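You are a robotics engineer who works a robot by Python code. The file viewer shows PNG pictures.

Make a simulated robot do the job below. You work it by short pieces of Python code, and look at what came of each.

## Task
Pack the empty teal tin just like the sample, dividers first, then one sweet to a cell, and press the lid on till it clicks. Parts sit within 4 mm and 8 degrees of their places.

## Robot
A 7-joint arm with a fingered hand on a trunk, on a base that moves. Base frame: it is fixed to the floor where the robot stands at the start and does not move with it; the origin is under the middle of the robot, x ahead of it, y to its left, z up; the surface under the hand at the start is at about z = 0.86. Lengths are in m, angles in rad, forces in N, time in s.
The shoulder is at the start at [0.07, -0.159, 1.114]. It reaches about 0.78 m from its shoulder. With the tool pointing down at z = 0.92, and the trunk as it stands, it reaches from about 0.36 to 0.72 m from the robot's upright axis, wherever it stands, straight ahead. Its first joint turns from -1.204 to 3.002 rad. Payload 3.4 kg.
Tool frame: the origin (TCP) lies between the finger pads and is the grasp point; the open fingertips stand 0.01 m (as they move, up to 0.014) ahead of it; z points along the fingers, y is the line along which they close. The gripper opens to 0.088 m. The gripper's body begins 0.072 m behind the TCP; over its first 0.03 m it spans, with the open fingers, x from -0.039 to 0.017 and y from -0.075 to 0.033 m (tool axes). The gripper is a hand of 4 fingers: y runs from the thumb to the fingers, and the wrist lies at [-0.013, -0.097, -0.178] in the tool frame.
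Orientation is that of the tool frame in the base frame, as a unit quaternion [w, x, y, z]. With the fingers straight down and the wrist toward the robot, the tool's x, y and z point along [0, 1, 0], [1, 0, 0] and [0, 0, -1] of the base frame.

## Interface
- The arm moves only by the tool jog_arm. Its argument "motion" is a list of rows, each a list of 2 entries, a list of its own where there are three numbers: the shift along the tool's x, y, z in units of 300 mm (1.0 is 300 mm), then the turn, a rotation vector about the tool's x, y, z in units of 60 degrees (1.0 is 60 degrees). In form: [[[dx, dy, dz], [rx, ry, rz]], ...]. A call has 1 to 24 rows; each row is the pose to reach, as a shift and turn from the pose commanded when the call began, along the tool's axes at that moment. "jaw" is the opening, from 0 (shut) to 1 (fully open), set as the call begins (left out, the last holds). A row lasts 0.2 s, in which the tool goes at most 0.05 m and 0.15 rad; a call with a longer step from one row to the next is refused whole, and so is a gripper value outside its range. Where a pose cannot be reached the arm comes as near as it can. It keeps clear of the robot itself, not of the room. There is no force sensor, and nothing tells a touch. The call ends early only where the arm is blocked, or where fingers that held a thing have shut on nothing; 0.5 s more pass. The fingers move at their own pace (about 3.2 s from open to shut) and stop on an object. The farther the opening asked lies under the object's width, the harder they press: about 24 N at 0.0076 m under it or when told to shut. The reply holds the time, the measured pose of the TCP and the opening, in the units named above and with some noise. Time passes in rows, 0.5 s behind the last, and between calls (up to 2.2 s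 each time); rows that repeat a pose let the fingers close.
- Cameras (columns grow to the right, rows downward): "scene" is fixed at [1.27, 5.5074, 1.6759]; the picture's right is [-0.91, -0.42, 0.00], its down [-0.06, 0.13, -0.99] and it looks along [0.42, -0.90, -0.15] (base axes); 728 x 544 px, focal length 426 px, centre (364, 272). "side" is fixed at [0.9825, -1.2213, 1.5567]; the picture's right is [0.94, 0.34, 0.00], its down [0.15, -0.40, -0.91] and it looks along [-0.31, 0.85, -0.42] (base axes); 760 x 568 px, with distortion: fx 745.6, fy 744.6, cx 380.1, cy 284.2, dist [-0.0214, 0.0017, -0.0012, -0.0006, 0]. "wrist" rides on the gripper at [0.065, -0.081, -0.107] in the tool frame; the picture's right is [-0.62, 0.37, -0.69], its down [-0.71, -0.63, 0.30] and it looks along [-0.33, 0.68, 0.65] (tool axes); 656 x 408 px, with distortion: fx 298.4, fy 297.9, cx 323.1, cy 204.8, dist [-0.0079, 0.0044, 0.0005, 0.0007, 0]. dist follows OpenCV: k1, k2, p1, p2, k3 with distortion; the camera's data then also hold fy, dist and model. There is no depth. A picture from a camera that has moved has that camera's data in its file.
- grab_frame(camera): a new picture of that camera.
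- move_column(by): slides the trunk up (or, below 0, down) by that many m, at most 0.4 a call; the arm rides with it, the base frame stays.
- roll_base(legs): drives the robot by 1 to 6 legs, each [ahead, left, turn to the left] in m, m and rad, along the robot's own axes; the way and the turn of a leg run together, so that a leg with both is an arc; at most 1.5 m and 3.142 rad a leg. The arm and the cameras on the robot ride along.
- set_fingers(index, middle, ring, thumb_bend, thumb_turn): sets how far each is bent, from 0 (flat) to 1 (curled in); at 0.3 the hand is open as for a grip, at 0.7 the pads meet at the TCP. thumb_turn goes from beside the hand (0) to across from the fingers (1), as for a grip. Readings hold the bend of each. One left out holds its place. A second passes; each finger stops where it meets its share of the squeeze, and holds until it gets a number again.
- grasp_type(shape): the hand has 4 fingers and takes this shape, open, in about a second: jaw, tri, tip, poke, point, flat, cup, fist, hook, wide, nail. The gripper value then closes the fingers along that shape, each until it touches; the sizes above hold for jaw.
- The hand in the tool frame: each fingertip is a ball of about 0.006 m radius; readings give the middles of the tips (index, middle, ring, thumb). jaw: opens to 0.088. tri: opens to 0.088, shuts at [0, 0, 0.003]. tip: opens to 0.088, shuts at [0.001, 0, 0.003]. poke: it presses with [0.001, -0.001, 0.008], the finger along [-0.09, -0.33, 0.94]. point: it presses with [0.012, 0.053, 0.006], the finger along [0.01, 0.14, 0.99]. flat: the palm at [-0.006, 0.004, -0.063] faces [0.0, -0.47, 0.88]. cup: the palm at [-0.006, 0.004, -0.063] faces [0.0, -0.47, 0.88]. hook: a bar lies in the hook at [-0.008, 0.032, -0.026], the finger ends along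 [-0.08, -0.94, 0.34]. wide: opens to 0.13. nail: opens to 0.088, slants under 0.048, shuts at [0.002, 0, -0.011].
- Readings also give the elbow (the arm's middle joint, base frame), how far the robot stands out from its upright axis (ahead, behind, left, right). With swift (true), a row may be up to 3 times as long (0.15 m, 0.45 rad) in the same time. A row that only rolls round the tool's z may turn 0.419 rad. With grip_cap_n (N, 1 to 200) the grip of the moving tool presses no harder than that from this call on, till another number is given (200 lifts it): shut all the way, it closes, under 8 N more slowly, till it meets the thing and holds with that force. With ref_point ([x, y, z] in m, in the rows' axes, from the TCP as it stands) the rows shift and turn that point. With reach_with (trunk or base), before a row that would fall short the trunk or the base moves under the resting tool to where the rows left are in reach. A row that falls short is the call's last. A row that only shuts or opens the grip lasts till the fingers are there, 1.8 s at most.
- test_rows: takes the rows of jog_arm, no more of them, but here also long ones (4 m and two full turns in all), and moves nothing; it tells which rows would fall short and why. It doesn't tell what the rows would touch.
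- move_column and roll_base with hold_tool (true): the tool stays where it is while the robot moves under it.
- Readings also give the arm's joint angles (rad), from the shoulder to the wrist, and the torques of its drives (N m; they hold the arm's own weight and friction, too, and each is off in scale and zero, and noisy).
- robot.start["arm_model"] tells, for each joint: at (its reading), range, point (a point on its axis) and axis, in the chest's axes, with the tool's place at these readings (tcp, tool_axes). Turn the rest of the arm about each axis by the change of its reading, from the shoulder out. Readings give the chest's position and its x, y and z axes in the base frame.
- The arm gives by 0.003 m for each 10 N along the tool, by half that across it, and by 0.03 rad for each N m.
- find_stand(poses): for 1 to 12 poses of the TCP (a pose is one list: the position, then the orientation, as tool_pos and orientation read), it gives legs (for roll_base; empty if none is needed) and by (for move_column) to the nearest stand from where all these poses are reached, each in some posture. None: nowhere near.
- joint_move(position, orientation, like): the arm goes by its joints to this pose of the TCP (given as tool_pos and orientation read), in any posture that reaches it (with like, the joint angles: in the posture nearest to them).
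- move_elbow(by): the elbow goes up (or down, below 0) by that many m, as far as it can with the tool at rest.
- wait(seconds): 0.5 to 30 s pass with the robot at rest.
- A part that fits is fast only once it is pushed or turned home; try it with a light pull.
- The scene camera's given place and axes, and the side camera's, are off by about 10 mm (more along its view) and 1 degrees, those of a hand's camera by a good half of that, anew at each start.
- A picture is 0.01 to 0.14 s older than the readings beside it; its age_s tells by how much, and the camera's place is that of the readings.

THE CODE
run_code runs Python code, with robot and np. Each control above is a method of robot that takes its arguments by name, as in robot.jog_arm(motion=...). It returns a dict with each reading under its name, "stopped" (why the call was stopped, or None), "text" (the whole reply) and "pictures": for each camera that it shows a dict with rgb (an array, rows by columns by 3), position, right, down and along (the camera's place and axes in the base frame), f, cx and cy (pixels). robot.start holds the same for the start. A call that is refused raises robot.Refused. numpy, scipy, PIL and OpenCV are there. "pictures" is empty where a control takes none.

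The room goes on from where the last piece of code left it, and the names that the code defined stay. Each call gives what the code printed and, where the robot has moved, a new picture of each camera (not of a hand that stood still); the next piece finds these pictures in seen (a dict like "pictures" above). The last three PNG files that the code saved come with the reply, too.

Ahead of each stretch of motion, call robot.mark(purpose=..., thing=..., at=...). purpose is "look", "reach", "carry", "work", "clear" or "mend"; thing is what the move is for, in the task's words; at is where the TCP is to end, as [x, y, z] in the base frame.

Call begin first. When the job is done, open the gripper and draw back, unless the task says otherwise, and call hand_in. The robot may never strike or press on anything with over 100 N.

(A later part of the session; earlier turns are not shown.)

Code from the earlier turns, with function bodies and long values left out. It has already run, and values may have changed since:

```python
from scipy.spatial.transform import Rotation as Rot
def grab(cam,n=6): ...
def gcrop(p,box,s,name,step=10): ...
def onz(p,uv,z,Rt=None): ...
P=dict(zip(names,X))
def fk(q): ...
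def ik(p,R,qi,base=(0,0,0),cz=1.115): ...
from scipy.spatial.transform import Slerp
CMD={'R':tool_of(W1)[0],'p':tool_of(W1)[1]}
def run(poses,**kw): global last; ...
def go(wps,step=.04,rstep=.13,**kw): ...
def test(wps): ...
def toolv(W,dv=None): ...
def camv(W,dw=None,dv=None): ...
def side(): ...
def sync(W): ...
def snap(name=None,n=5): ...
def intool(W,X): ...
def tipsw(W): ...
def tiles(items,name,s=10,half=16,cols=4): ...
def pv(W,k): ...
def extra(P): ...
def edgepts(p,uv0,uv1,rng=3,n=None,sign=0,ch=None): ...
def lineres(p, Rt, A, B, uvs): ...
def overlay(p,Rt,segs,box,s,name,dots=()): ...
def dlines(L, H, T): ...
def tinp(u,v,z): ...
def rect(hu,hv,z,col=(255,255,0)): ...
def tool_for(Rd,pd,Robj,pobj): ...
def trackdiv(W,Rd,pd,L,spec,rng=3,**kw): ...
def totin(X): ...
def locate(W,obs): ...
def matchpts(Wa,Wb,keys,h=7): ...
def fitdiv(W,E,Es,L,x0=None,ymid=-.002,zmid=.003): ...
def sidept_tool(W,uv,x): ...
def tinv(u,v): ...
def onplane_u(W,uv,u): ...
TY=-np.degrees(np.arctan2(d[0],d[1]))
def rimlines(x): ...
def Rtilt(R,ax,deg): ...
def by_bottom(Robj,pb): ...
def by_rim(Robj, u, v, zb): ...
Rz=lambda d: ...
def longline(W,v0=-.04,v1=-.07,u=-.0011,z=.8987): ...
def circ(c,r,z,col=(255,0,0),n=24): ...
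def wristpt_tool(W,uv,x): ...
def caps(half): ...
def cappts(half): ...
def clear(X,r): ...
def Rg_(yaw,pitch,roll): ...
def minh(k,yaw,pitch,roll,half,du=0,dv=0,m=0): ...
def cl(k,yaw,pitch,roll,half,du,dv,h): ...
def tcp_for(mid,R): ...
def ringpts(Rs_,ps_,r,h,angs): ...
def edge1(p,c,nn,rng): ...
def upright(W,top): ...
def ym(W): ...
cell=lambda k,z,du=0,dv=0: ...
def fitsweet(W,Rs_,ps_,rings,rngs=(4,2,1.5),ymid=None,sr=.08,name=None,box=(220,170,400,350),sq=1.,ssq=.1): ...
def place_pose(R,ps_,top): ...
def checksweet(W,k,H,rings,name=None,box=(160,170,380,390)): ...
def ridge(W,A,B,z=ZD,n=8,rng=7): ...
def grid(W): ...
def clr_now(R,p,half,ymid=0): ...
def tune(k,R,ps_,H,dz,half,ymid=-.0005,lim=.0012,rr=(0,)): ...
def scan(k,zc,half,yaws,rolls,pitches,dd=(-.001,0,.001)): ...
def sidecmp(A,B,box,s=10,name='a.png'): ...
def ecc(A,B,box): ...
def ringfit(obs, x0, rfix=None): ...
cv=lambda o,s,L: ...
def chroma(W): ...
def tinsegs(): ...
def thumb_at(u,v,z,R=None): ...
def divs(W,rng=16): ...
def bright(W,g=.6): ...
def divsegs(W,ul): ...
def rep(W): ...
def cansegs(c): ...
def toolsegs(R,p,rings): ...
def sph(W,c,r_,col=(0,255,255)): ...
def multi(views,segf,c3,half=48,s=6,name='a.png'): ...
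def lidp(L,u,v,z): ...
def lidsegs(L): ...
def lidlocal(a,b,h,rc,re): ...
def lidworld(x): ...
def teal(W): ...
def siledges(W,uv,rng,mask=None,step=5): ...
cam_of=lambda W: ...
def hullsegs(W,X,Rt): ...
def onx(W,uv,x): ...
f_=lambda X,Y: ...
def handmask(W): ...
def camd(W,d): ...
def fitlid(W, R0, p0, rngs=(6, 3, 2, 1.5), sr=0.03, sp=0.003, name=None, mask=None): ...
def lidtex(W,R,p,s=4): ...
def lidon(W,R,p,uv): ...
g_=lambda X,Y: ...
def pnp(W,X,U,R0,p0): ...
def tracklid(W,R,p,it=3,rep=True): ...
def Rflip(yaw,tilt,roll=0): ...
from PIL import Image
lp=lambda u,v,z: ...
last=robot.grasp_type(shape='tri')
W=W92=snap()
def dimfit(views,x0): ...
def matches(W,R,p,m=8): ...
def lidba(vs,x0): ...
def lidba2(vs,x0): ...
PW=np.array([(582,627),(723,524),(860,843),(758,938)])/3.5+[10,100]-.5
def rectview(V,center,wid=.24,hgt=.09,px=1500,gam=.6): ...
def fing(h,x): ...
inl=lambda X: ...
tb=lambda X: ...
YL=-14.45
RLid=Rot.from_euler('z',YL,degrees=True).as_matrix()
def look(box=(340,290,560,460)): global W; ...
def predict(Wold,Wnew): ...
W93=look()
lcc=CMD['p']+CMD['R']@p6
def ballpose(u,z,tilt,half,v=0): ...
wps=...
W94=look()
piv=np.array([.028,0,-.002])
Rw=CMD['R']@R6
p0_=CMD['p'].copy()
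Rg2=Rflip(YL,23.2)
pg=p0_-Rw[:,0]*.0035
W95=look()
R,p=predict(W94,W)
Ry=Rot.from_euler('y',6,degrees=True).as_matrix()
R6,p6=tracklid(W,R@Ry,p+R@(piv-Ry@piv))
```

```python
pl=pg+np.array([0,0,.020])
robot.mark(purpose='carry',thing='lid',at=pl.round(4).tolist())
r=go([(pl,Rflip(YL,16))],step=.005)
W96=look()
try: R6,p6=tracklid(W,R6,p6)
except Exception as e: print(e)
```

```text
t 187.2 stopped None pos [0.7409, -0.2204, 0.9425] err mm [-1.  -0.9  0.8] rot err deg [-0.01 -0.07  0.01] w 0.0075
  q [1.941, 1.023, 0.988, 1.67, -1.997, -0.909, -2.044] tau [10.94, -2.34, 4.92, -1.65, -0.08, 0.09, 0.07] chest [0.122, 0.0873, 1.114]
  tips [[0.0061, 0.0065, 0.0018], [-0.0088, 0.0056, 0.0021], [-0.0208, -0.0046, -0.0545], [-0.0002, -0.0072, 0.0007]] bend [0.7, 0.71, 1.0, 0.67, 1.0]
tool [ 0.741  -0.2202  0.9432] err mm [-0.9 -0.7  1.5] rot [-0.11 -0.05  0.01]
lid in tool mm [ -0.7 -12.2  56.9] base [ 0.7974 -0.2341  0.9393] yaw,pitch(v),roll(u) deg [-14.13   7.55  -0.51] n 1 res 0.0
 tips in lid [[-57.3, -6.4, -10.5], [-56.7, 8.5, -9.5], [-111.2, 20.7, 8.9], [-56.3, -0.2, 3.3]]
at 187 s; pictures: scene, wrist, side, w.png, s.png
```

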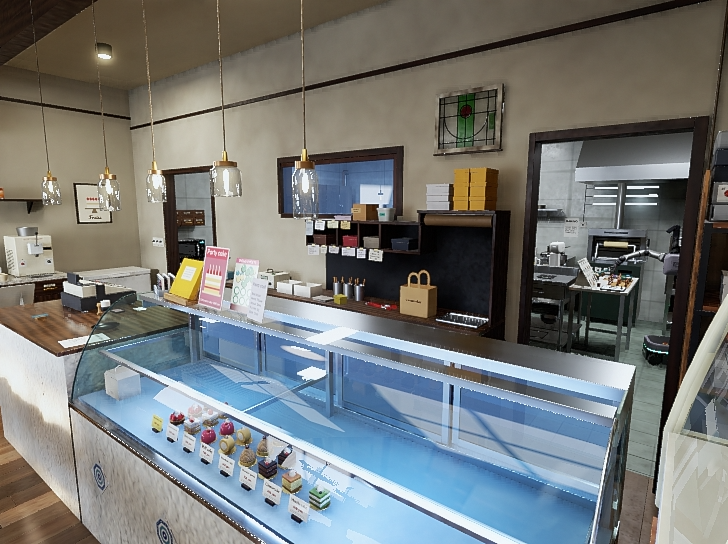

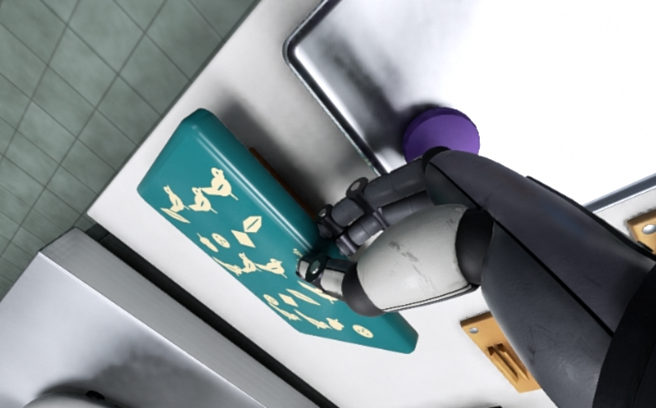

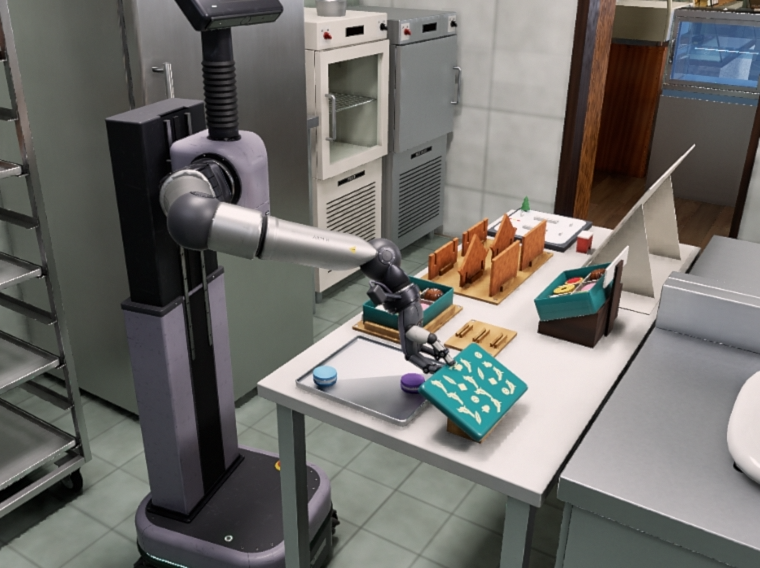

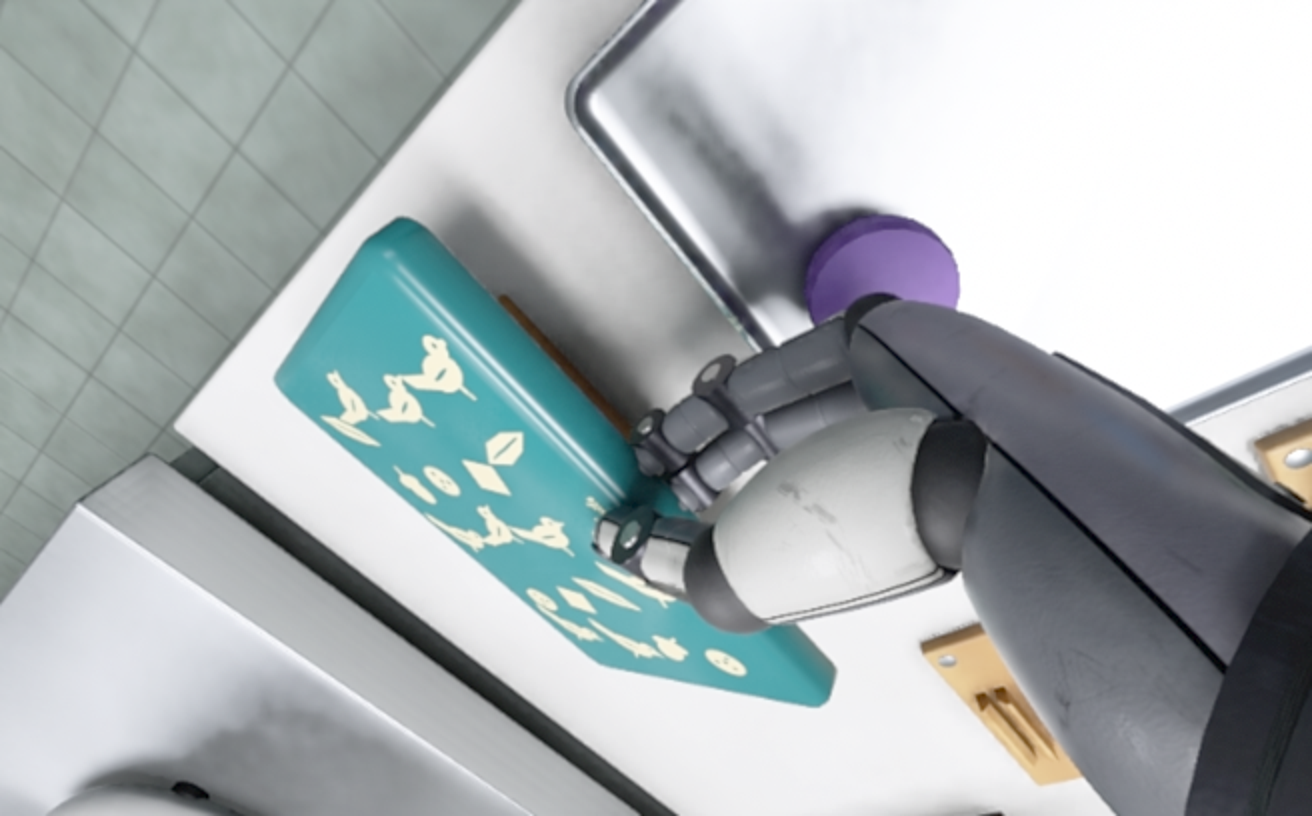

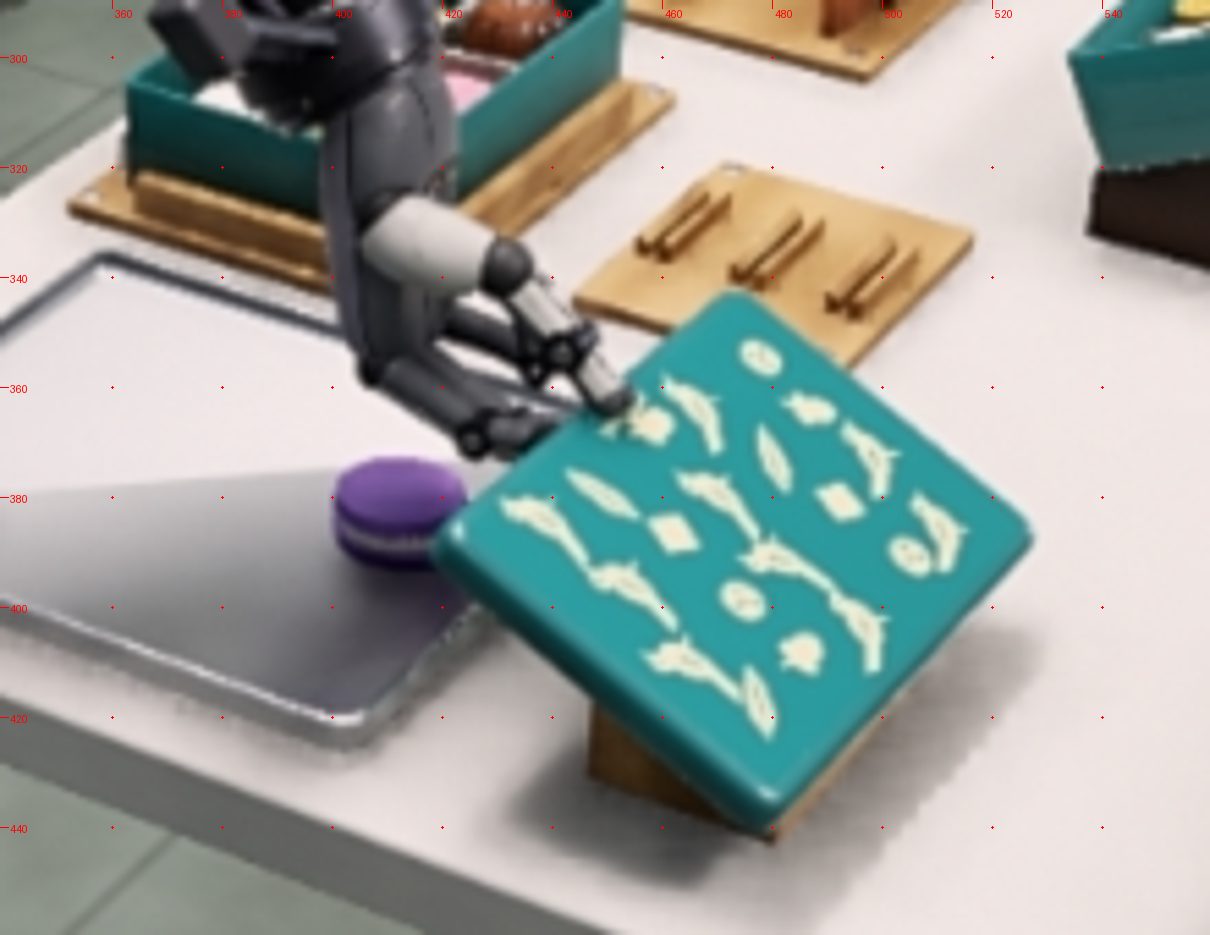

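```python
PN=np.array([lidon(W92,*W92['lid'],u) for u in PW]+[lidon(W95,*W95['lid'],np.array(u)/2-.5) for u in [(711,689),(413,356)]]); print(np.round(PN*1000,1))
R,p,e=pnp(W,PN,np.array([(442,480),(487,477),(576,600),(544,604),(726,662),(434,347)])/2-.5,*W95['lid']); print(e)
R6,p6=tracklid(W,R,p)
lc0=np.array([.7995,-.2333,.904])
for V in (W93,W94,W95,W96):
    R,p=V['lid']; A,a=toolv(V); Rw=RLid.T@A@R; pw=RLid.T@(A@p+a-lc0)
    print('centre',np.round(pw*1000,1),'pedestal edge (z=-2) in lid',np.round(Rw.T@(np.array([.028,0,-.002])-pw)*1000,1),'(z=-13)',np.round(Rw.T@(np.array([.028,0,-.013])-pw)*1000,1))
gcrop(bright(W),(280,170,400,300),9,'g.png')
gcrop(bright(W95),(280,170,400,300),9,'o.png')
SS=grab('side',20); gcrop((255*(SS['rgb']/255.)**.6).astype(np.uint8),(395,320,475,395),14,'s.png')
```

```text
[[ 12.4 -29.4   0. ]
 [-15.2 -26.8   0. ]
 [ 11.4  33.6   0. ]
 [ 36.6  34.3  -0. ]
 [-36.1  63.2   0. ]
 [-48.9 -63.7   0. ]]
0.20914072087789748
lid in tool mm [-2.4  6.3 55.1] base [ 0.7912 -0.2308  0.922 ] yaw,pitch(v),roll(u) deg [-14.42  24.95  -0.71] n 65 res 0.1
 tips in lid [[-52.6, -8.3, -8.6], [-52.5, 6.6, -7.5], [-110.0, 18.6, -6.2], [-55.9, -2.1, 4.8]]
centre [ 0.2 -0.3  0.3] pedestal edge (z=-2) in lid [27.8  0.3 -2.3] (z=-13) [ 27.8   0.2 -13.3]
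centre [0.2 0.1 4.2] pedestal edge (z=-2) in lid [28.4 -0.1 -1.6] (z=-13) [ 30.2  -0.1 -12.4]
centre [-0.1  1.   7.9] pedestal edge (z=-2) in lid [29.7 -1.1 -2.3] (z=-13) [ 32.6  -1.1 -12.9]
centre [-8.7  0.4 18. ] pedestal edge (z=-2) in lid [41.7 -0.4 -2.7] (z=-13) [ 46.3  -0.3 -12.7]
at 187 s; pictures: g.png, o.png, s.png
```

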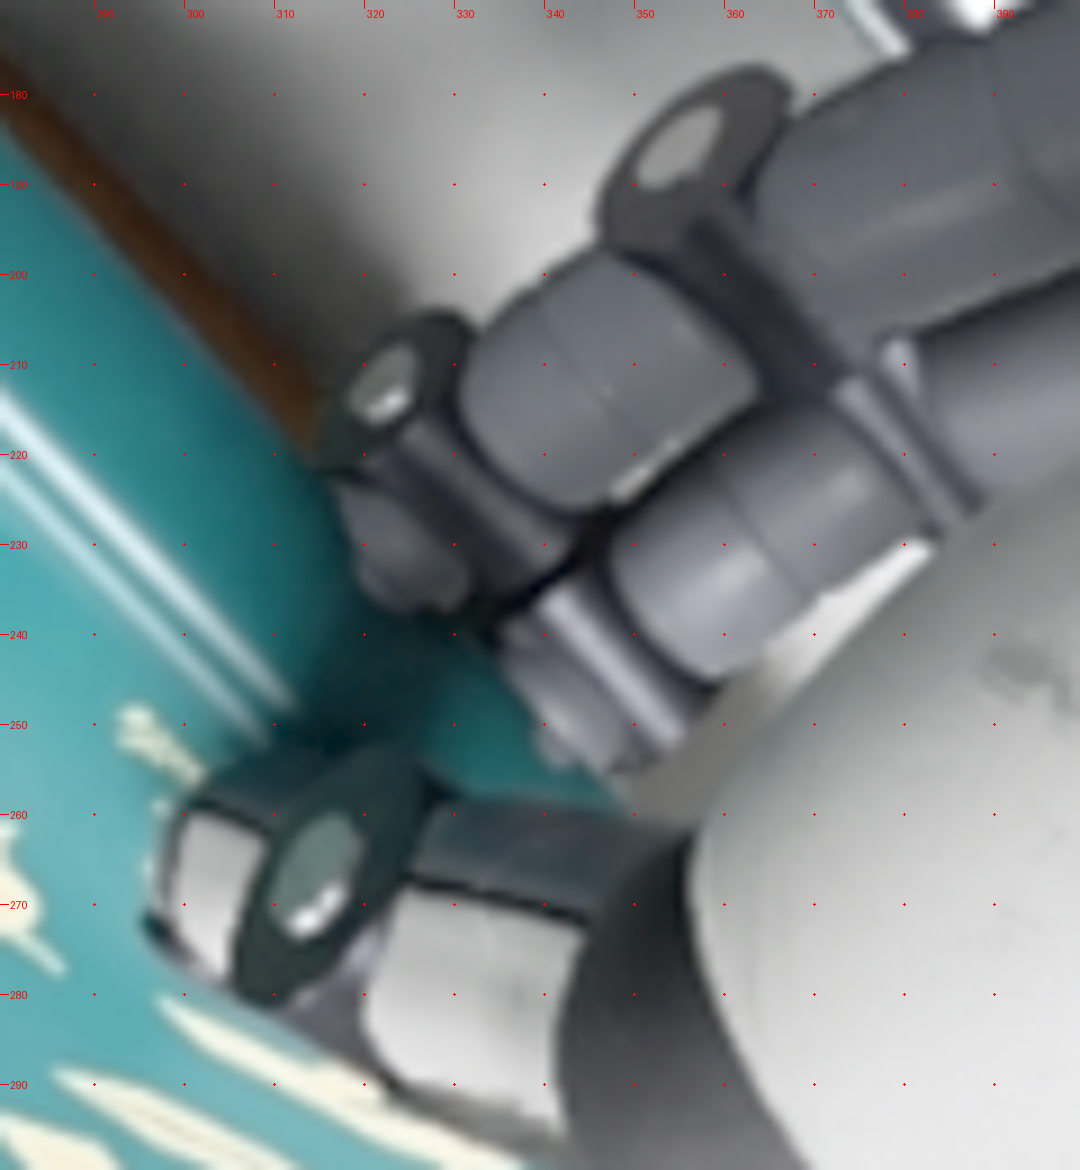

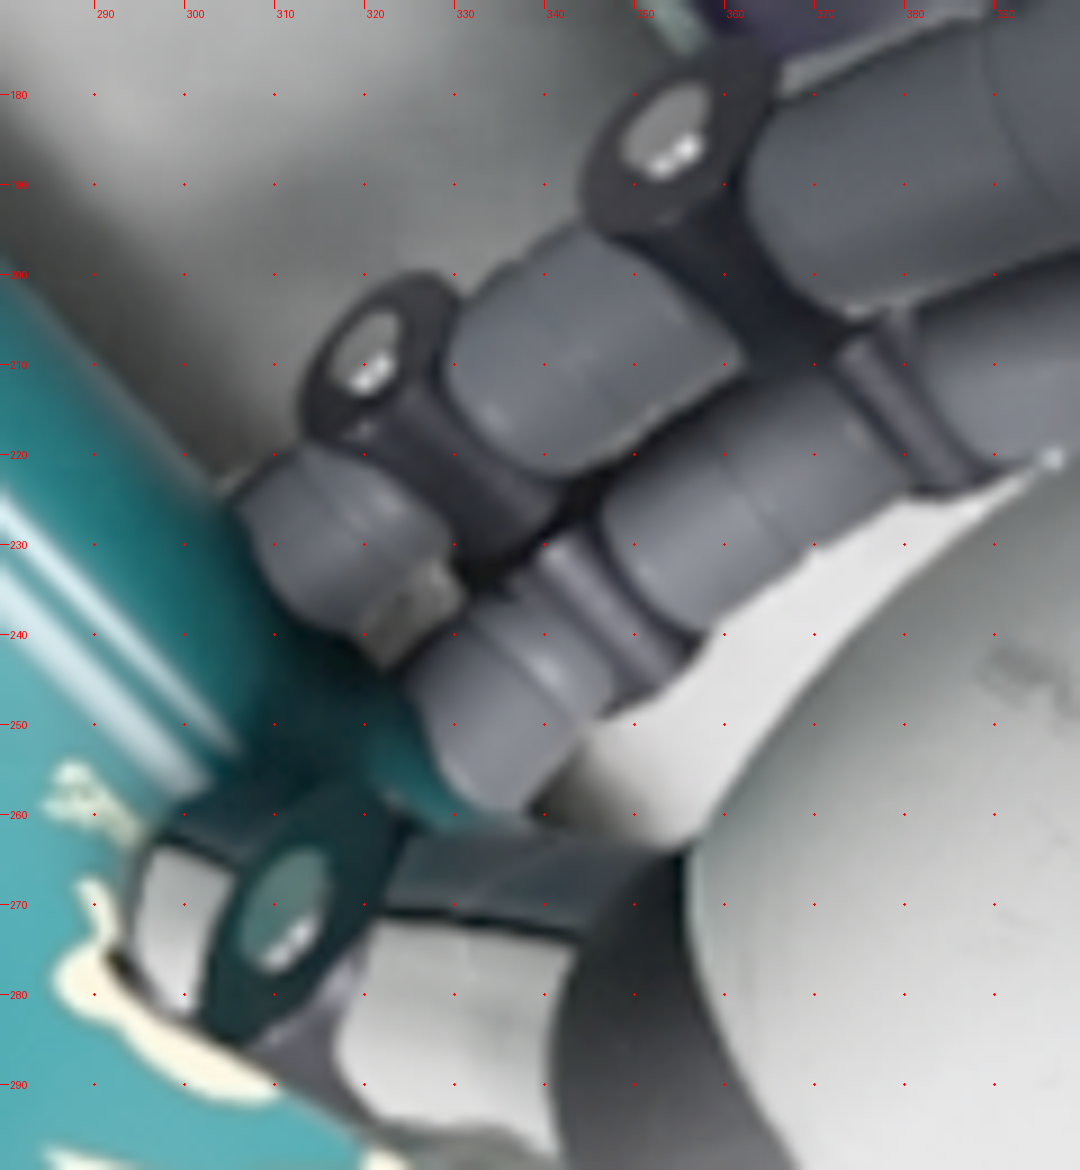

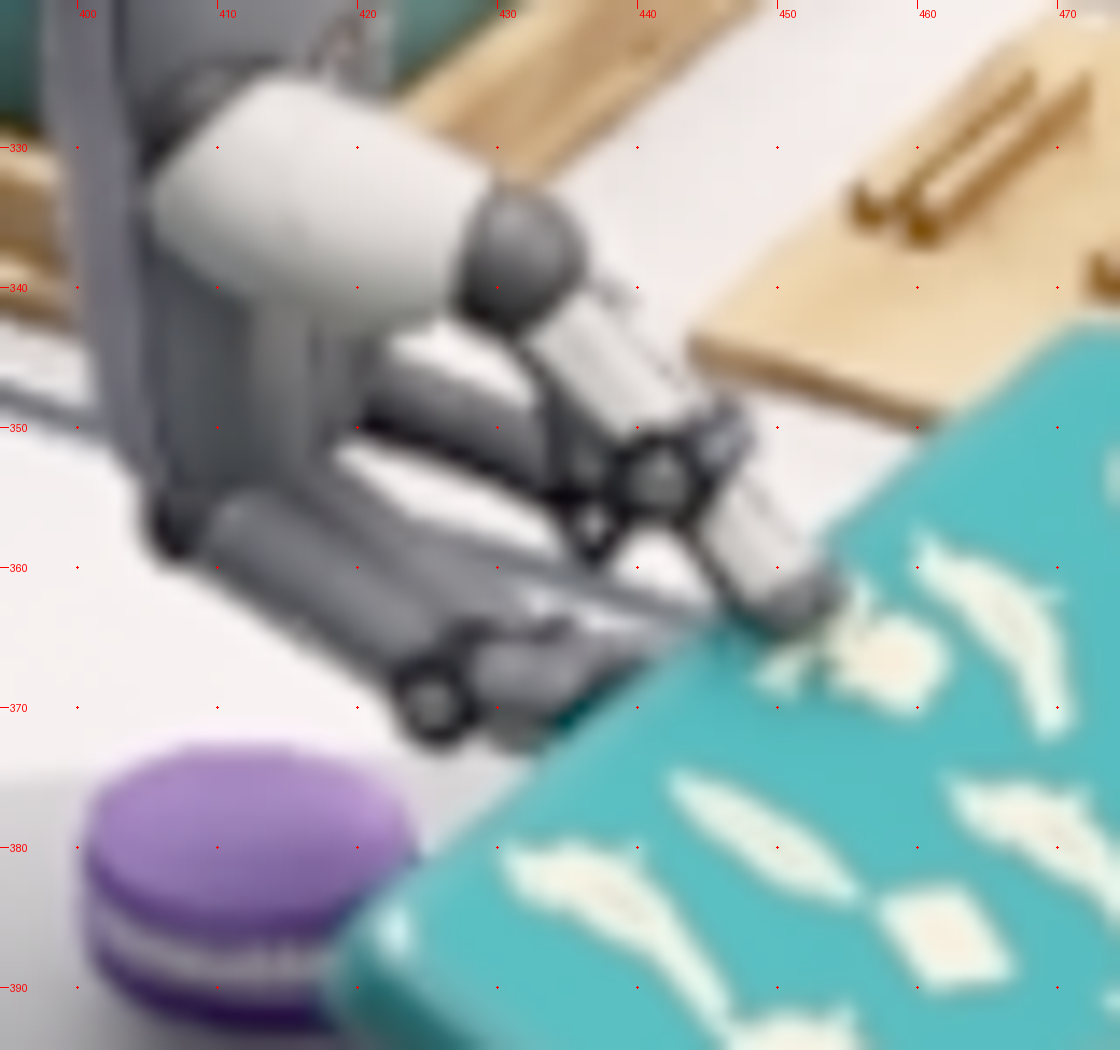

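```python
pl2=pl+RLid@np.array([.005,0,.012])
test([(pl2,Rflip(YL,5)),(pl2+[0,0,.03],Rflip(YL,-3)),(tinp(-.055,-.1,.98),Rflip(TY,-3)),(tinp(-.055,0,.97),Rflip(TY,-3)),(tinp(-.055,0,.94),Rflip(TY,-3))])
robot.mark(purpose='carry',thing='lid',at=pl2.round(4).tolist())
r=go([(pl2,Rflip(YL,5))],step=.004)
W97=look()
def trackany(W,R,p,angs=(0,5,10,15,20,-5,25,30,-10)):
    best=None
    for a in angs:
        Ry=Rot.from_euler('y',a,degrees=True).as_matrix(); pv_=np.array([-.055,0,-.002])
        R1,p1=R@Ry,p+R@(pv_-Ry@pv_)
        try:
            R1,p1=tracklid(W,R1,p1,rep=False); n=len(matches(W,R1,p1,3)[0])
        except Exception: n=0
        if best is None or n>best[0]: best=(n,R1,p1)
        if n>30: break
    return tracklid(W,best[1],best[2])
R6,p6=trackany(W,R6,p6)
R,p=W['lid']; A,a=toolv(W); Rw=RLid.T@A@R; pw=RLid.T@(A@p+a-lc0); print('pedestal edge in lid',np.round(Rw.T@(np.array([.028,0,-.002])-pw)*1000,1))
```

```text
would fall short: row 3, 4 (row 3: joint 4 at its end (1 is at the shoulder); short by 0.102 m and 0.017 rad; another posture of the arm reaches the last pose; with reach_with the robot looks for a place from which the rows are in reach)
fingertips at the last pose, as now bent (base frame): [[0.535, 0.064, 0.933], [0.538, 0.079, 0.935], [0.485, 0.103, 0.941], [0.535, 0.07, 0.946]]
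t 188.5 stopped None pos [0.7476, -0.2198, 0.9527] err mm [ 0.8  1.  -1. ] rot err deg [ 0.16 -0.05 -0.16] w 0.0071
  q [1.894, 1.072, 1.004, 1.758, -2.323, -0.859, -1.819] tau [10.72, -1.89, 5.91, -1.55, -0.53, 0.22, 0.01] chest [0.122, 0.0872, 1.1143]
  tips [[0.006, 0.006, 0.002], [-0.0088, 0.0056, 0.0021], [-0.0208, -0.0046, -0.0545], [-0.0002, -0.0072, 0.0007]] bend [0.71, 0.71, 1.0, 0.67, 1.0]
tool [ 0.7475 -0.2203  0.9547] err mm [0.8 0.5 1.1] rot [ 0.12 -0.08 -0.08]
lid in tool mm [-1.3 16.8 53.2] base [ 0.7977 -0.2319  0.9334] yaw,pitch(v),roll(u) deg [-15.38  25.24   2.25] n 55 res 0.1
 tips in lid [[-51.6, -8.4, -7.3], [-51.9, 6.4, -7.5], [-108.7, 17.2, -18.0], [-57.5, -1.7, 4.4]]
pedestal edge in lid [ 40.6  -1.  -15.6]
at 188 s; pictures: scene, wrist, side, w.png, s.png
```

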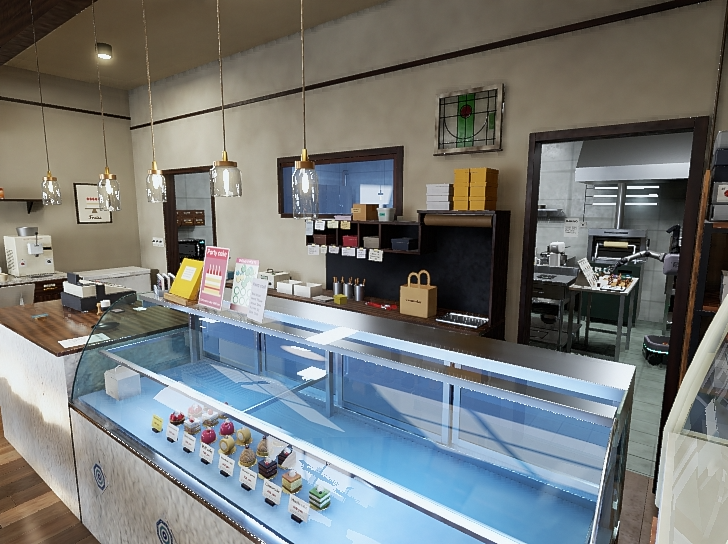

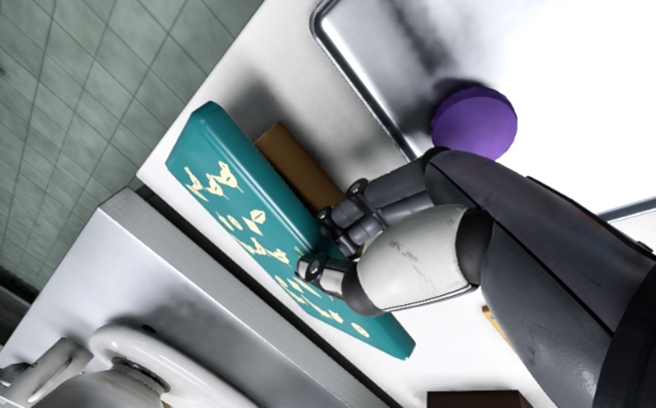

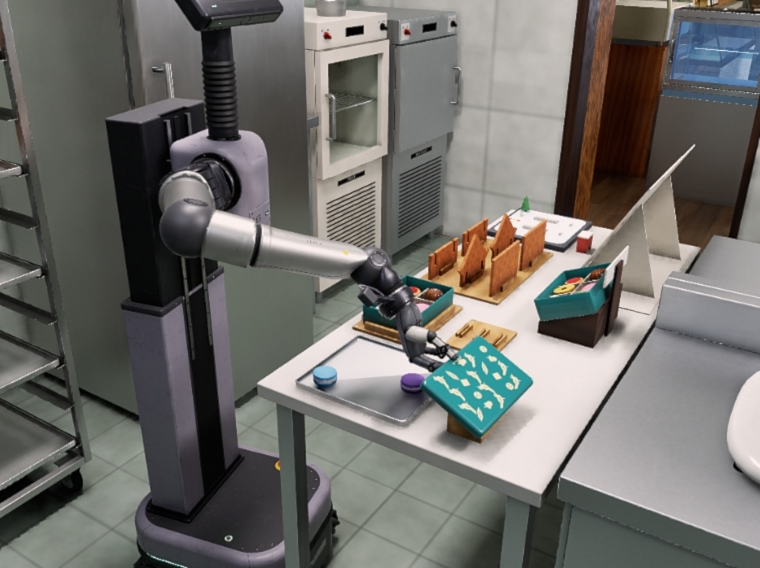

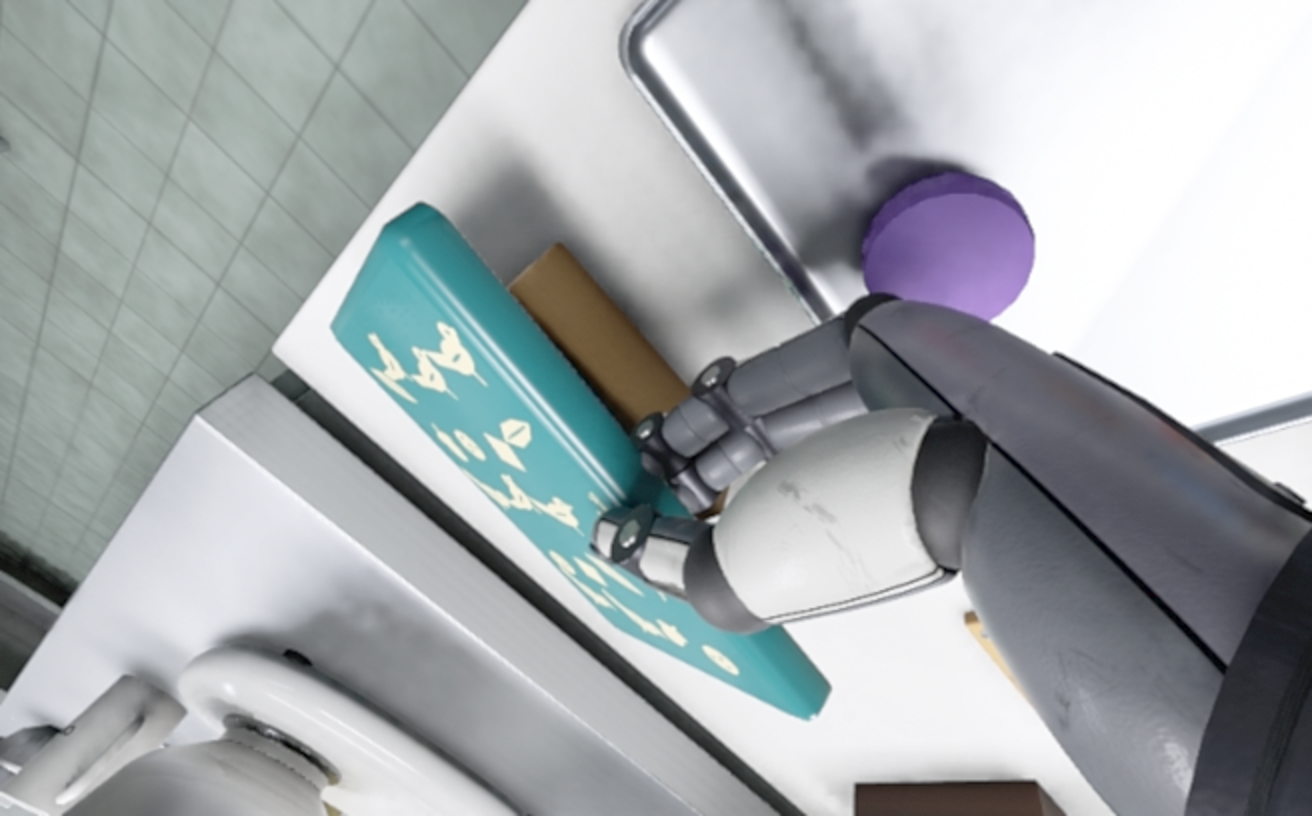

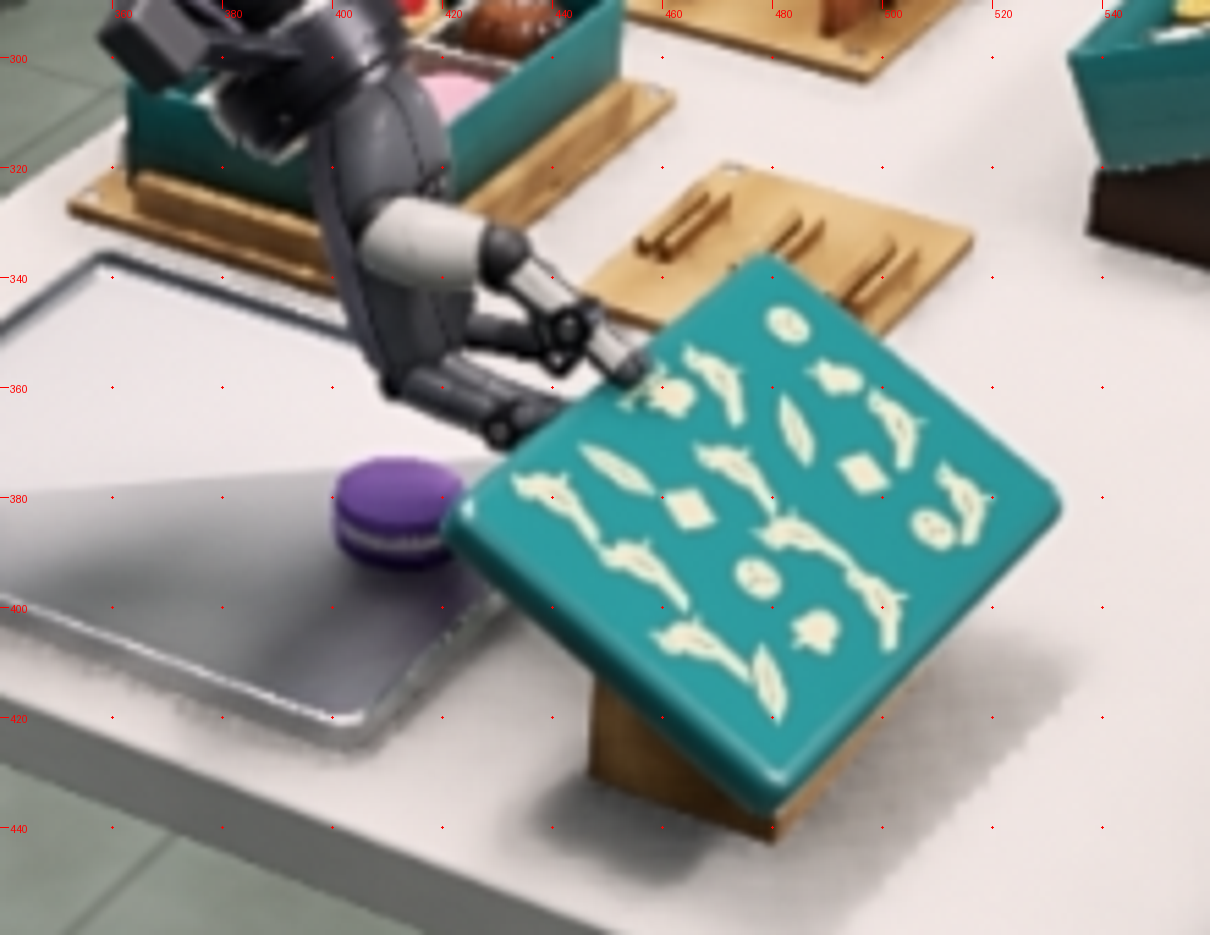

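```python
W98=W=snap(); R6,p6=trackany(W,R6,p6)
q_=np.array(last['joint angles'])
for cz in (1.114,1.174,1.22,1.28):
    q=q_.copy(); print('cz',cz)
    for p,R in [(np.array([.70,-.12,1.01]),Rflip(-14,5)),(np.array([.63,-.0,1.0]),Rflip(-13,5)),(tinp(-.042,0,.995),Rflip(TY,5)),(tinp(-.042,0,.965),Rflip(TY,5)),(tinp(-.052,0,.945),Rflip(TY,8)),(tinp(-.055,0,.94),Rflip(TY,25)),(tinp(-.06,0,.92),Rflip(TY,30))]:
        q,e1,e2=ik(p,R,q,(0.122,0.087,0),cz); js=fk(q)[2]; print('  ',np.round(p,3),np.round(q,2),round(e1,4),round(e2,3),'elbow',np.round(js[3]+[.122,.087,cz],3))
```

```text
tool [ 0.7475 -0.2203  0.9547] err mm [0.8 0.5 1.1] rot [ 0.12 -0.08 -0.08]
lid in tool mm [-1.3 16.8 53.1] base [ 0.7977 -0.2319  0.9335] yaw,pitch(v),roll(u) deg [-15.39  25.26   2.26] n 56 res 0.12
 tips in lid [[-51.6, -8.4, -7.3], [-51.9, 6.4, -7.5], [-108.6, 17.2, -18.1], [-57.5, -1.7, 4.3]]
cz 1.114
   [ 0.7  -0.12  1.01] [ 2.17  0.92  0.89  2.04 -2.23 -1.09 -1.57] 0.0 0.0 elbow [ 0.356 -0.281  1.205]
   [ 0.63 -0.    1.  ] [ 2.25  0.53  0.88  2.23 -2.14 -1.24 -1.1 ] 0.0 0.0 elbow [ 0.399 -0.194  1.259]
   [0.547 0.067 0.995] [ 2.31  0.23  1.01  2.37 -1.97 -1.37 -0.78] 0.0 0.0 elbow [ 0.407 -0.112  1.29 ]
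   [0.547 0.067 0.965] [ 2.26  0.17  0.94  2.36 -2.05 -1.35 -0.69] 0.0 0.0 elbow [ 0.419 -0.095  1.278]
   [0.537 0.07  0.945] [ 2.21  0.15  0.93  2.36 -2.05 -1.34 -0.66] 0.0 0.0 elbow [ 0.426 -0.09   1.269]
   [0.534 0.07  0.94 ] [ 2.19  0.33  1.02  2.28 -1.77 -1.2  -0.99] 0.0 0.0 elbow [ 0.422 -0.14   1.26 ]
   [0.529 0.071 0.92 ] [ 2.14  0.34  1.    2.25 -1.74 -1.15 -1.04] 0.0 0.0 elbow [ 0.428 -0.142  1.249]
cz 1.174
   [ 0.7  -0.12  1.01] [ 2.06  0.88  0.81  2.02 -2.4  -1.03 -1.41] 0.0 0.0 elbow [ 0.373 -0.273  1.249]
   [ 0.63 -0.    1.  ] [ 2.19  0.39  0.72  2.21 -2.29 -1.16 -0.89] 0.0 0.0 elbow [ 0.42  -0.16   1.311]
   [0.547 0.067 0.995] [ 2.18  0.11  0.88  2.33 -2.13 -1.36 -0.61] 0.0 0.0 elbow [ 0.432 -0.081  1.32 ]
   [0.547 0.067 0.965] [ 2.09  0.06  0.82  2.3  -2.21 -1.37 -0.55] 0.0 0.0 elbow [ 0.444 -0.068  1.298]
   [0.537 0.07  0.945] [ 2.04  0.06  0.82  2.29 -2.22 -1.36 -0.54] 0.0 0.0 elbow [ 0.45  -0.066  1.284]
   [0.534 0.07  0.94 ] [ 2.06  0.24  0.9   2.25 -1.96 -1.14 -0.85] 0.0 0.0 elbow [ 0.444 -0.117  1.29 ]
   [0.529 0.071 0.92 ] [ 2.02  0.26  0.89  2.21 -1.92 -1.09 -0.91] 0.0 0.0 elbow [ 0.448 -0.121  1.278]
cz 1.22
   [ 0.7  -0.12  1.01] [ 1.95  0.83  0.77  1.98 -2.53 -1.   -1.29] 0.0 0.0 elbow [ 0.387 -0.264  1.278]
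   [ 0.63 -0.    1.  ] [ 1.97  0.43  0.76  2.16 -2.45 -1.25 -0.88] 0.0 0.0 elbow [ 0.441 -0.17   1.304]
   [0.547 0.067 0.995] [ 2.03  0.06  0.81  2.28 -2.26 -1.4  -0.54] 0.0 0.0 elbow [ 0.452 -0.067  1.326]
   [0.547 0.067 0.965] [ 1.95  0.01  0.75  2.22 -2.32 -1.4  -0.48] 0.0 0.0 elbow [ 0.46  -0.055  1.304]
   [0.537 0.07  0.945] [ 1.89  0.01  0.74  2.21 -2.33 -1.38 -0.48] 0.0 0.0 elbow [ 0.464 -0.055  1.289]
   [0.534 0.07  0.94 ] [ 1.94  0.19  0.83  2.19 -2.1  -1.13 -0.77] 0.0 0.0 elbow [ 0.458 -0.103  1.303]
   [0.529 0.071 0.92 ] [ 1.89  0.21  0.82  2.15 -2.06 -1.07 -0.84] 0.0 0.0 elbow [ 0.461 -0.108  1.29 ]
cz 1.28
   [ 0.7  -0.12  1.01] [ 1.84  0.73  0.68  1.89 -2.68 -0.94 -1.09] 0.0 0.0 elbow [ 0.41  -0.243  1.318]
   [ 0.63 -0.    1.  ] [ 1.82  0.36  0.7   2.05 -2.58 -1.24 -0.78] 0.0 0.0 elbow [ 0.457 -0.152  1.325]
   [0.547 0.067 0.995] [ 1.84 -0.01  0.71  2.16 -2.4  -1.42 -0.46] 0.0 0.0 elbow [ 0.467 -0.051  1.334]
   [0.547 0.067 0.965] [ 1.75 -0.04  0.66  2.09 -2.45 -1.42 -0.44] 0.0 0.0 elbow [ 0.47  -0.044  1.308]
   [0.537 0.07  0.945] [ 1.7  -0.03  0.66  2.06 -2.46 -1.39 -0.45] 0.0 0.0 elbow [ 0.471 -0.045  1.293]
   [0.534 0.07  0.94 ] [ 1.76  0.14  0.75  2.08 -2.26 -1.12 -0.7 ] 0.0 0.0 elbow [ 0.47  -0.09   1.313]
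   [0.529 0.071 0.92 ] [ 1.72  0.16  0.76  2.03 -2.22 -1.06 -0.78] 0.0 0.0 elbow [ 0.471 -0.097  1.301]
at 188 s; pictures: none, as the robot has not moved
```

```python
for uv in ((538,334),(592,347),(617,318)): print(onz(W['side'],uv,.861,side()))
print({k:np.round(v,3).tolist() for k,v in P.items()})
from scipy.interpolate import CubicSpline
R0_=CMD['R'].copy(); p0_=CMD['p'].copy()
Rlid_t=Rot.from_euler('ZY',[TY,27],degrees=True).as_matrix(); Rend=Rlid_t@R6.T
pend=tinp(-.043,-.002,.992)
K=np.array([p0_,p0_+[-.002,.002,.035],[.715,-.16,1.01],[.65,-.04,1.012],[.59,.035,1.005],pend]); d=np.r_[0,np.cumsum(np.linalg.norm(np.diff(K,axis=0),axis=1))]; cs=CubicSpline(d/d[-1],K)
sl=Slerp([0,1],Rot.from_matrix([R0_,Rend])); n=20
carry=[(cs(s),sl(s).as_matrix()) for s in [(1-np.cos(np.pi*i/n))/2 for i in range(1,n+1)]]
for p,R in carry[::2]:
    C=(np.array([[.06,.088,-.014],[.06,-.088,-.014]])@R6.T+p6)@R.T+p; print(np.round(p,3),np.round(C,3).tolist())
test(carry+[(tinp(-.043,0,.965),Rend),(tinp(-.052,0,.945),Rflip(TY,8)),(tinp(-.055,0,.94),Rflip(TY,25)),(tinp(-.06,0,.92),Rflip(TY,30))])
```

```text
[0.8436 0.0899 0.861 ]
[0.9484 0.0751 0.861 ]
[0.9851 0.2172 0.861 ]
{'scr_mm': [0.504, -0.018, 0.869], 'scr_pm': [0.631, -0.046, 0.869], 'brd_mm': [0.496, -0.023, 0.868], 'brd_pm': [0.635, -0.054, 0.867], 'tin_mm': [0.515, -0.011, 0.914], 'tin_pm': [0.623, -0.035, 0.914], 'tin_pp': [0.659, 0.128, 0.914], 'rack_mm': [0.682, -0.024, 0.867], 's1m': [0.697, -0.021, 0.894], 's1p': [0.72, 0.084, 0.894], 's2m': [0.732, -0.029, 0.894], 's2p': [0.756, 0.076, 0.894], 'lm': [0.761, -0.063, 0.894], 'lp': [0.797, 0.095, 0.894], 'green': [0.55, -0.094, 0.892], 'jam': [0.615, -0.135, 0.889], 'purple': [0.675, -0.191, 0.885], 'lid_c1': [0.777, -0.164, 0.904], 'lid_d1': [0.817, -0.204, 0.904], 'lid_d2':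 [0.779, -0.257, 0.904], 'lid_c2': [0.805, -0.266, 0.904], 'lid_l1': [0.795, -0.203, 0.904], 'tray_pp': [0.732, -0.106, 0.872], 'gb_scr': [0.735, 0.194, 0.869], 'gb_c': [0.743, 0.183, 0.866], 'scr_pp': [0.671, 0.135, 0.869], 'brd_pp': [0.679, 0.14, 0.867], 'yellow': [0.591, -0.215, 0.893], 'rack_scr2': [0.773, -0.035, 0.869], 'nb1': [0.593, 0.085, 0.886], 'nb2': [0.581, 0.031, 0.887], 'rack_mp': [0.708, 0.092, 0.864], 'rack_scr': [0.714, 0.084, 0.869], 'stand': [0.841, 0.093, 0.861], 'n1': [0.786, 0.043, 0.891], 'n2': [0.774, -0.011, 0.891], 'gpa': [0.598, 0.132, 0.893], 'gpb': [0.609, 0.13, 0.893], 'gpa_w': [0.6, 0.14, 0.893], 'gpb_w': [0.611, 0.137, 0.893], 'gpa_f': [0.598, 0.132, 0.873], 'gma': [0.566, -0.013, 0.892], 'gmb': [0.577, -0.016, 0.893], 'gma_f': [0.566, -0.014, 0.873], 'scr_mp': [0.545, 0.162, 0.869], 'gb_scr2': [0.56, 0.232, 0.869]}
[ 0.747 -0.222  0.957] [[0.869, -0.161, 0.9], [0.819, -0.33, 0.894]]
[ 0.747 -0.223  0.978] [[0.868, -0.162, 0.921], [0.82, -0.331, 0.915]]
[ 0.737 -0.205  1.001] [[0.858, -0.143, 0.943], [0.81, -0.312, 0.938]]
[ 0.714 -0.157  1.01 ] [[0.833, -0.095, 0.952], [0.787, -0.265, 0.948]]
[ 0.686 -0.103  1.013] [[0.805, -0.04, 0.954], [0.76, -0.21, 0.95]]
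[ 0.657 -0.051  1.012] [[0.775, 0.013, 0.952], [0.732, -0.158, 0.95]]
[ 0.625 -0.003  1.01 ] [[0.741, 0.062, 0.949], [0.7, -0.109, 0.948]]
[0.591 0.034 1.005] [[0.707, 0.1, 0.944], [0.667, -0.072, 0.943]]
[0.563 0.056 0.998] [[0.679, 0.122, 0.936], [0.64, -0.05, 0.936]]
[0.547 0.065 0.993] [[0.663, 0.131, 0.93], [0.624, -0.04, 0.93]]
every row is in reach
fingertips at the last pose, as now bent (base frame): [[0.527, 0.066, 0.914], [0.531, 0.081, 0.914], [0.489, 0.102, 0.951], [0.533, 0.071, 0.925]]
at 188 s; pictures: scene, wrist, side
```

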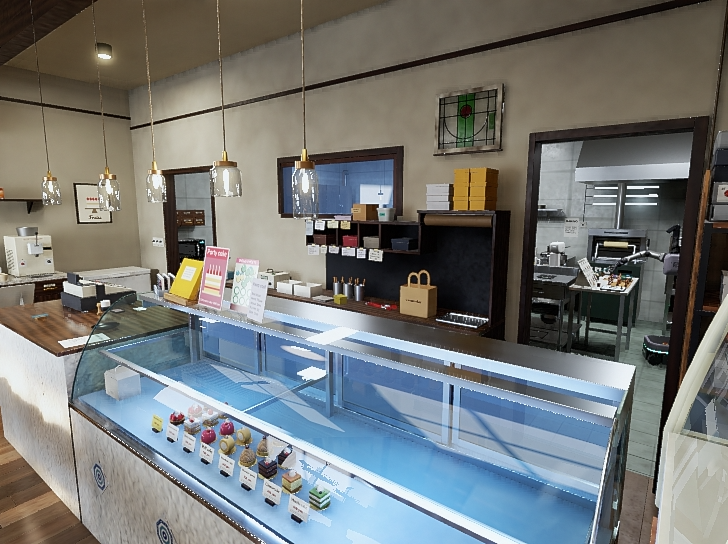

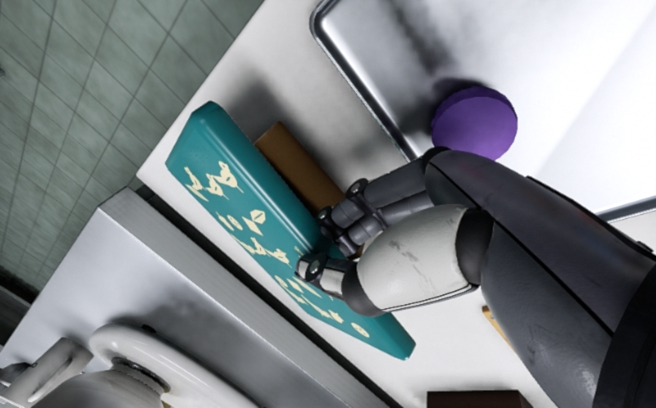

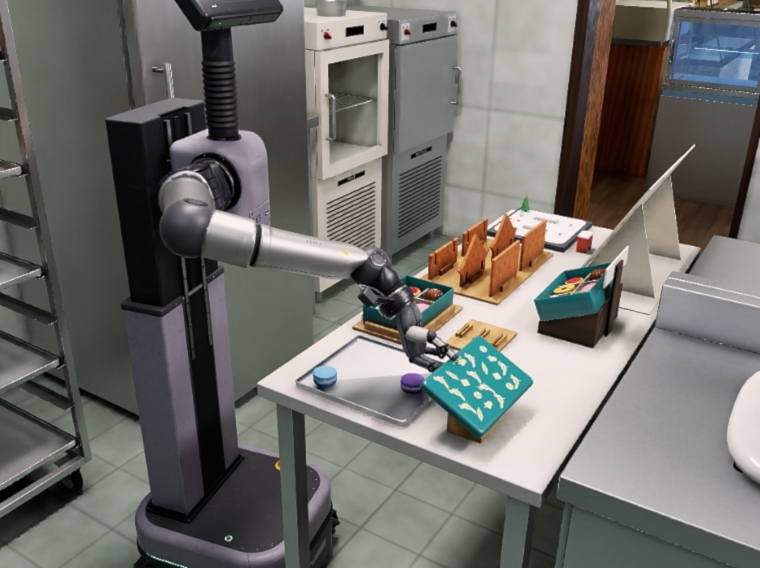

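```python
pend=tinp(-.041,-.002,.996); K[-1]=pend; cs=CubicSpline(d/d[-1],K)
carry=[(cs(s),sl(s).as_matrix()) for s in [(1-np.cos(np.pi*i/n))/2 for i in range(1,n+1)]]
robot.mark(purpose='carry',thing='lid',at=pend.round(4).tolist())
s1=.10
r=run([(cs(s),sl(s).as_matrix()) for s in s1*np.array([.15,.45,.8,1])])
W99=W=snap(); R7,p7=trackany(W,R6,p6)
dd=np.degrees(np.linalg.norm(Rot.from_matrix(R6.T@R7).as_rotvec())); print('turned in grip',dd); R6,p6=R7,p7
if dd<2.5 and not r['stopped']:
    n=17; r=run([(cs(s),sl(s).as_matrix()) for s in [min(1,s1+(1-s1)*(1-np.cos(np.pi*i/n))/2) for i in range(1,n+1)]])
    W100=look((320,210,540,380)); R6,p6=trackany(W,R6,p6)
```

```text
t 189.8 stopped None pos [0.7422, -0.2163, 0.9903] err mm [-1.5  0.4 -1.1] rot err deg [-0.05 -0.05  0.  ] w 0.0071
  q [1.995, 1.089, 1.009, 1.796, -2.224, -0.923, -1.904] tau [11.27, -3.0, 5.96, -1.8, -0.42, 0.11, -0.01] chest [0.122, 0.0873, 1.1143]
  tips [[0.006, 0.006, 0.002], [-0.0088, 0.0056, 0.0021], [-0.0208, -0.0046, -0.0545], [-0.0002, -0.0072, 0.0007]] bend [0.71, 0.71, 1.0, 0.67, 1.0]
tool [ 0.7422 -0.2159  0.9919] err mm [-1.5  0.9  0.5] rot [-0.13  0.01 -0.02]
lid in tool mm [-1.6 16.9 53.1] base [ 0.7924 -0.2269  0.9703] yaw,pitch(v),roll(u) deg [-15.1   25.62   1.75] n 55 res 0.11
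 tips in lid [[-51.6, -8.7, -7.3], [-51.9, 6.1, -7.5], [-108.6, 16.9, -18.2], [-57.5, -2.0, 4.4]]
turned in grip 0.18379847375509908
t 194.0 stopped None pos [0.5465, 0.0664, 0.9956] err mm [-0.7  1.2 -0.4] rot err deg [ 0.    0.06 -0.07] w 0.0051
  q [1.979, 0.405, 1.255, 2.365, -2.082, -1.658, -1.0] tau [9.51, -0.15, 4.33, -2.28, -0.36, -0.31, -0.03] chest [0.1219, 0.0883, 1.1149]
  tips [[0.0073, 0.0052, 0.0006], [-0.0072, 0.0059, 0.0031], [-0.0208, -0.0046, -0.0545], [-0.0002, -0.0072, 0.0007]] bend [0.71, 0.7, 1.0, 0.68, 1.0]
tool [0.5465 0.0667 0.9964] err mm [-0.7  1.5  0.4] rot [-0.04  0.05 -0.01]
lid in tool mm [ 5.1 16.7 53.2] base [0.5954 0.0515 0.9737] yaw,pitch(v),roll(u) deg [-19.66  26.23  -7.01] n 48 res 0.16
 tips in lid [[-52.7, -8.6, -7.4], [-51.9, 6.1, -6.9], [-110.9, 12.5, -16.5], [-57.7, -2.0, 4.5]]
at 194 s; pictures: scene, wrist, side, w.png, s.png
```

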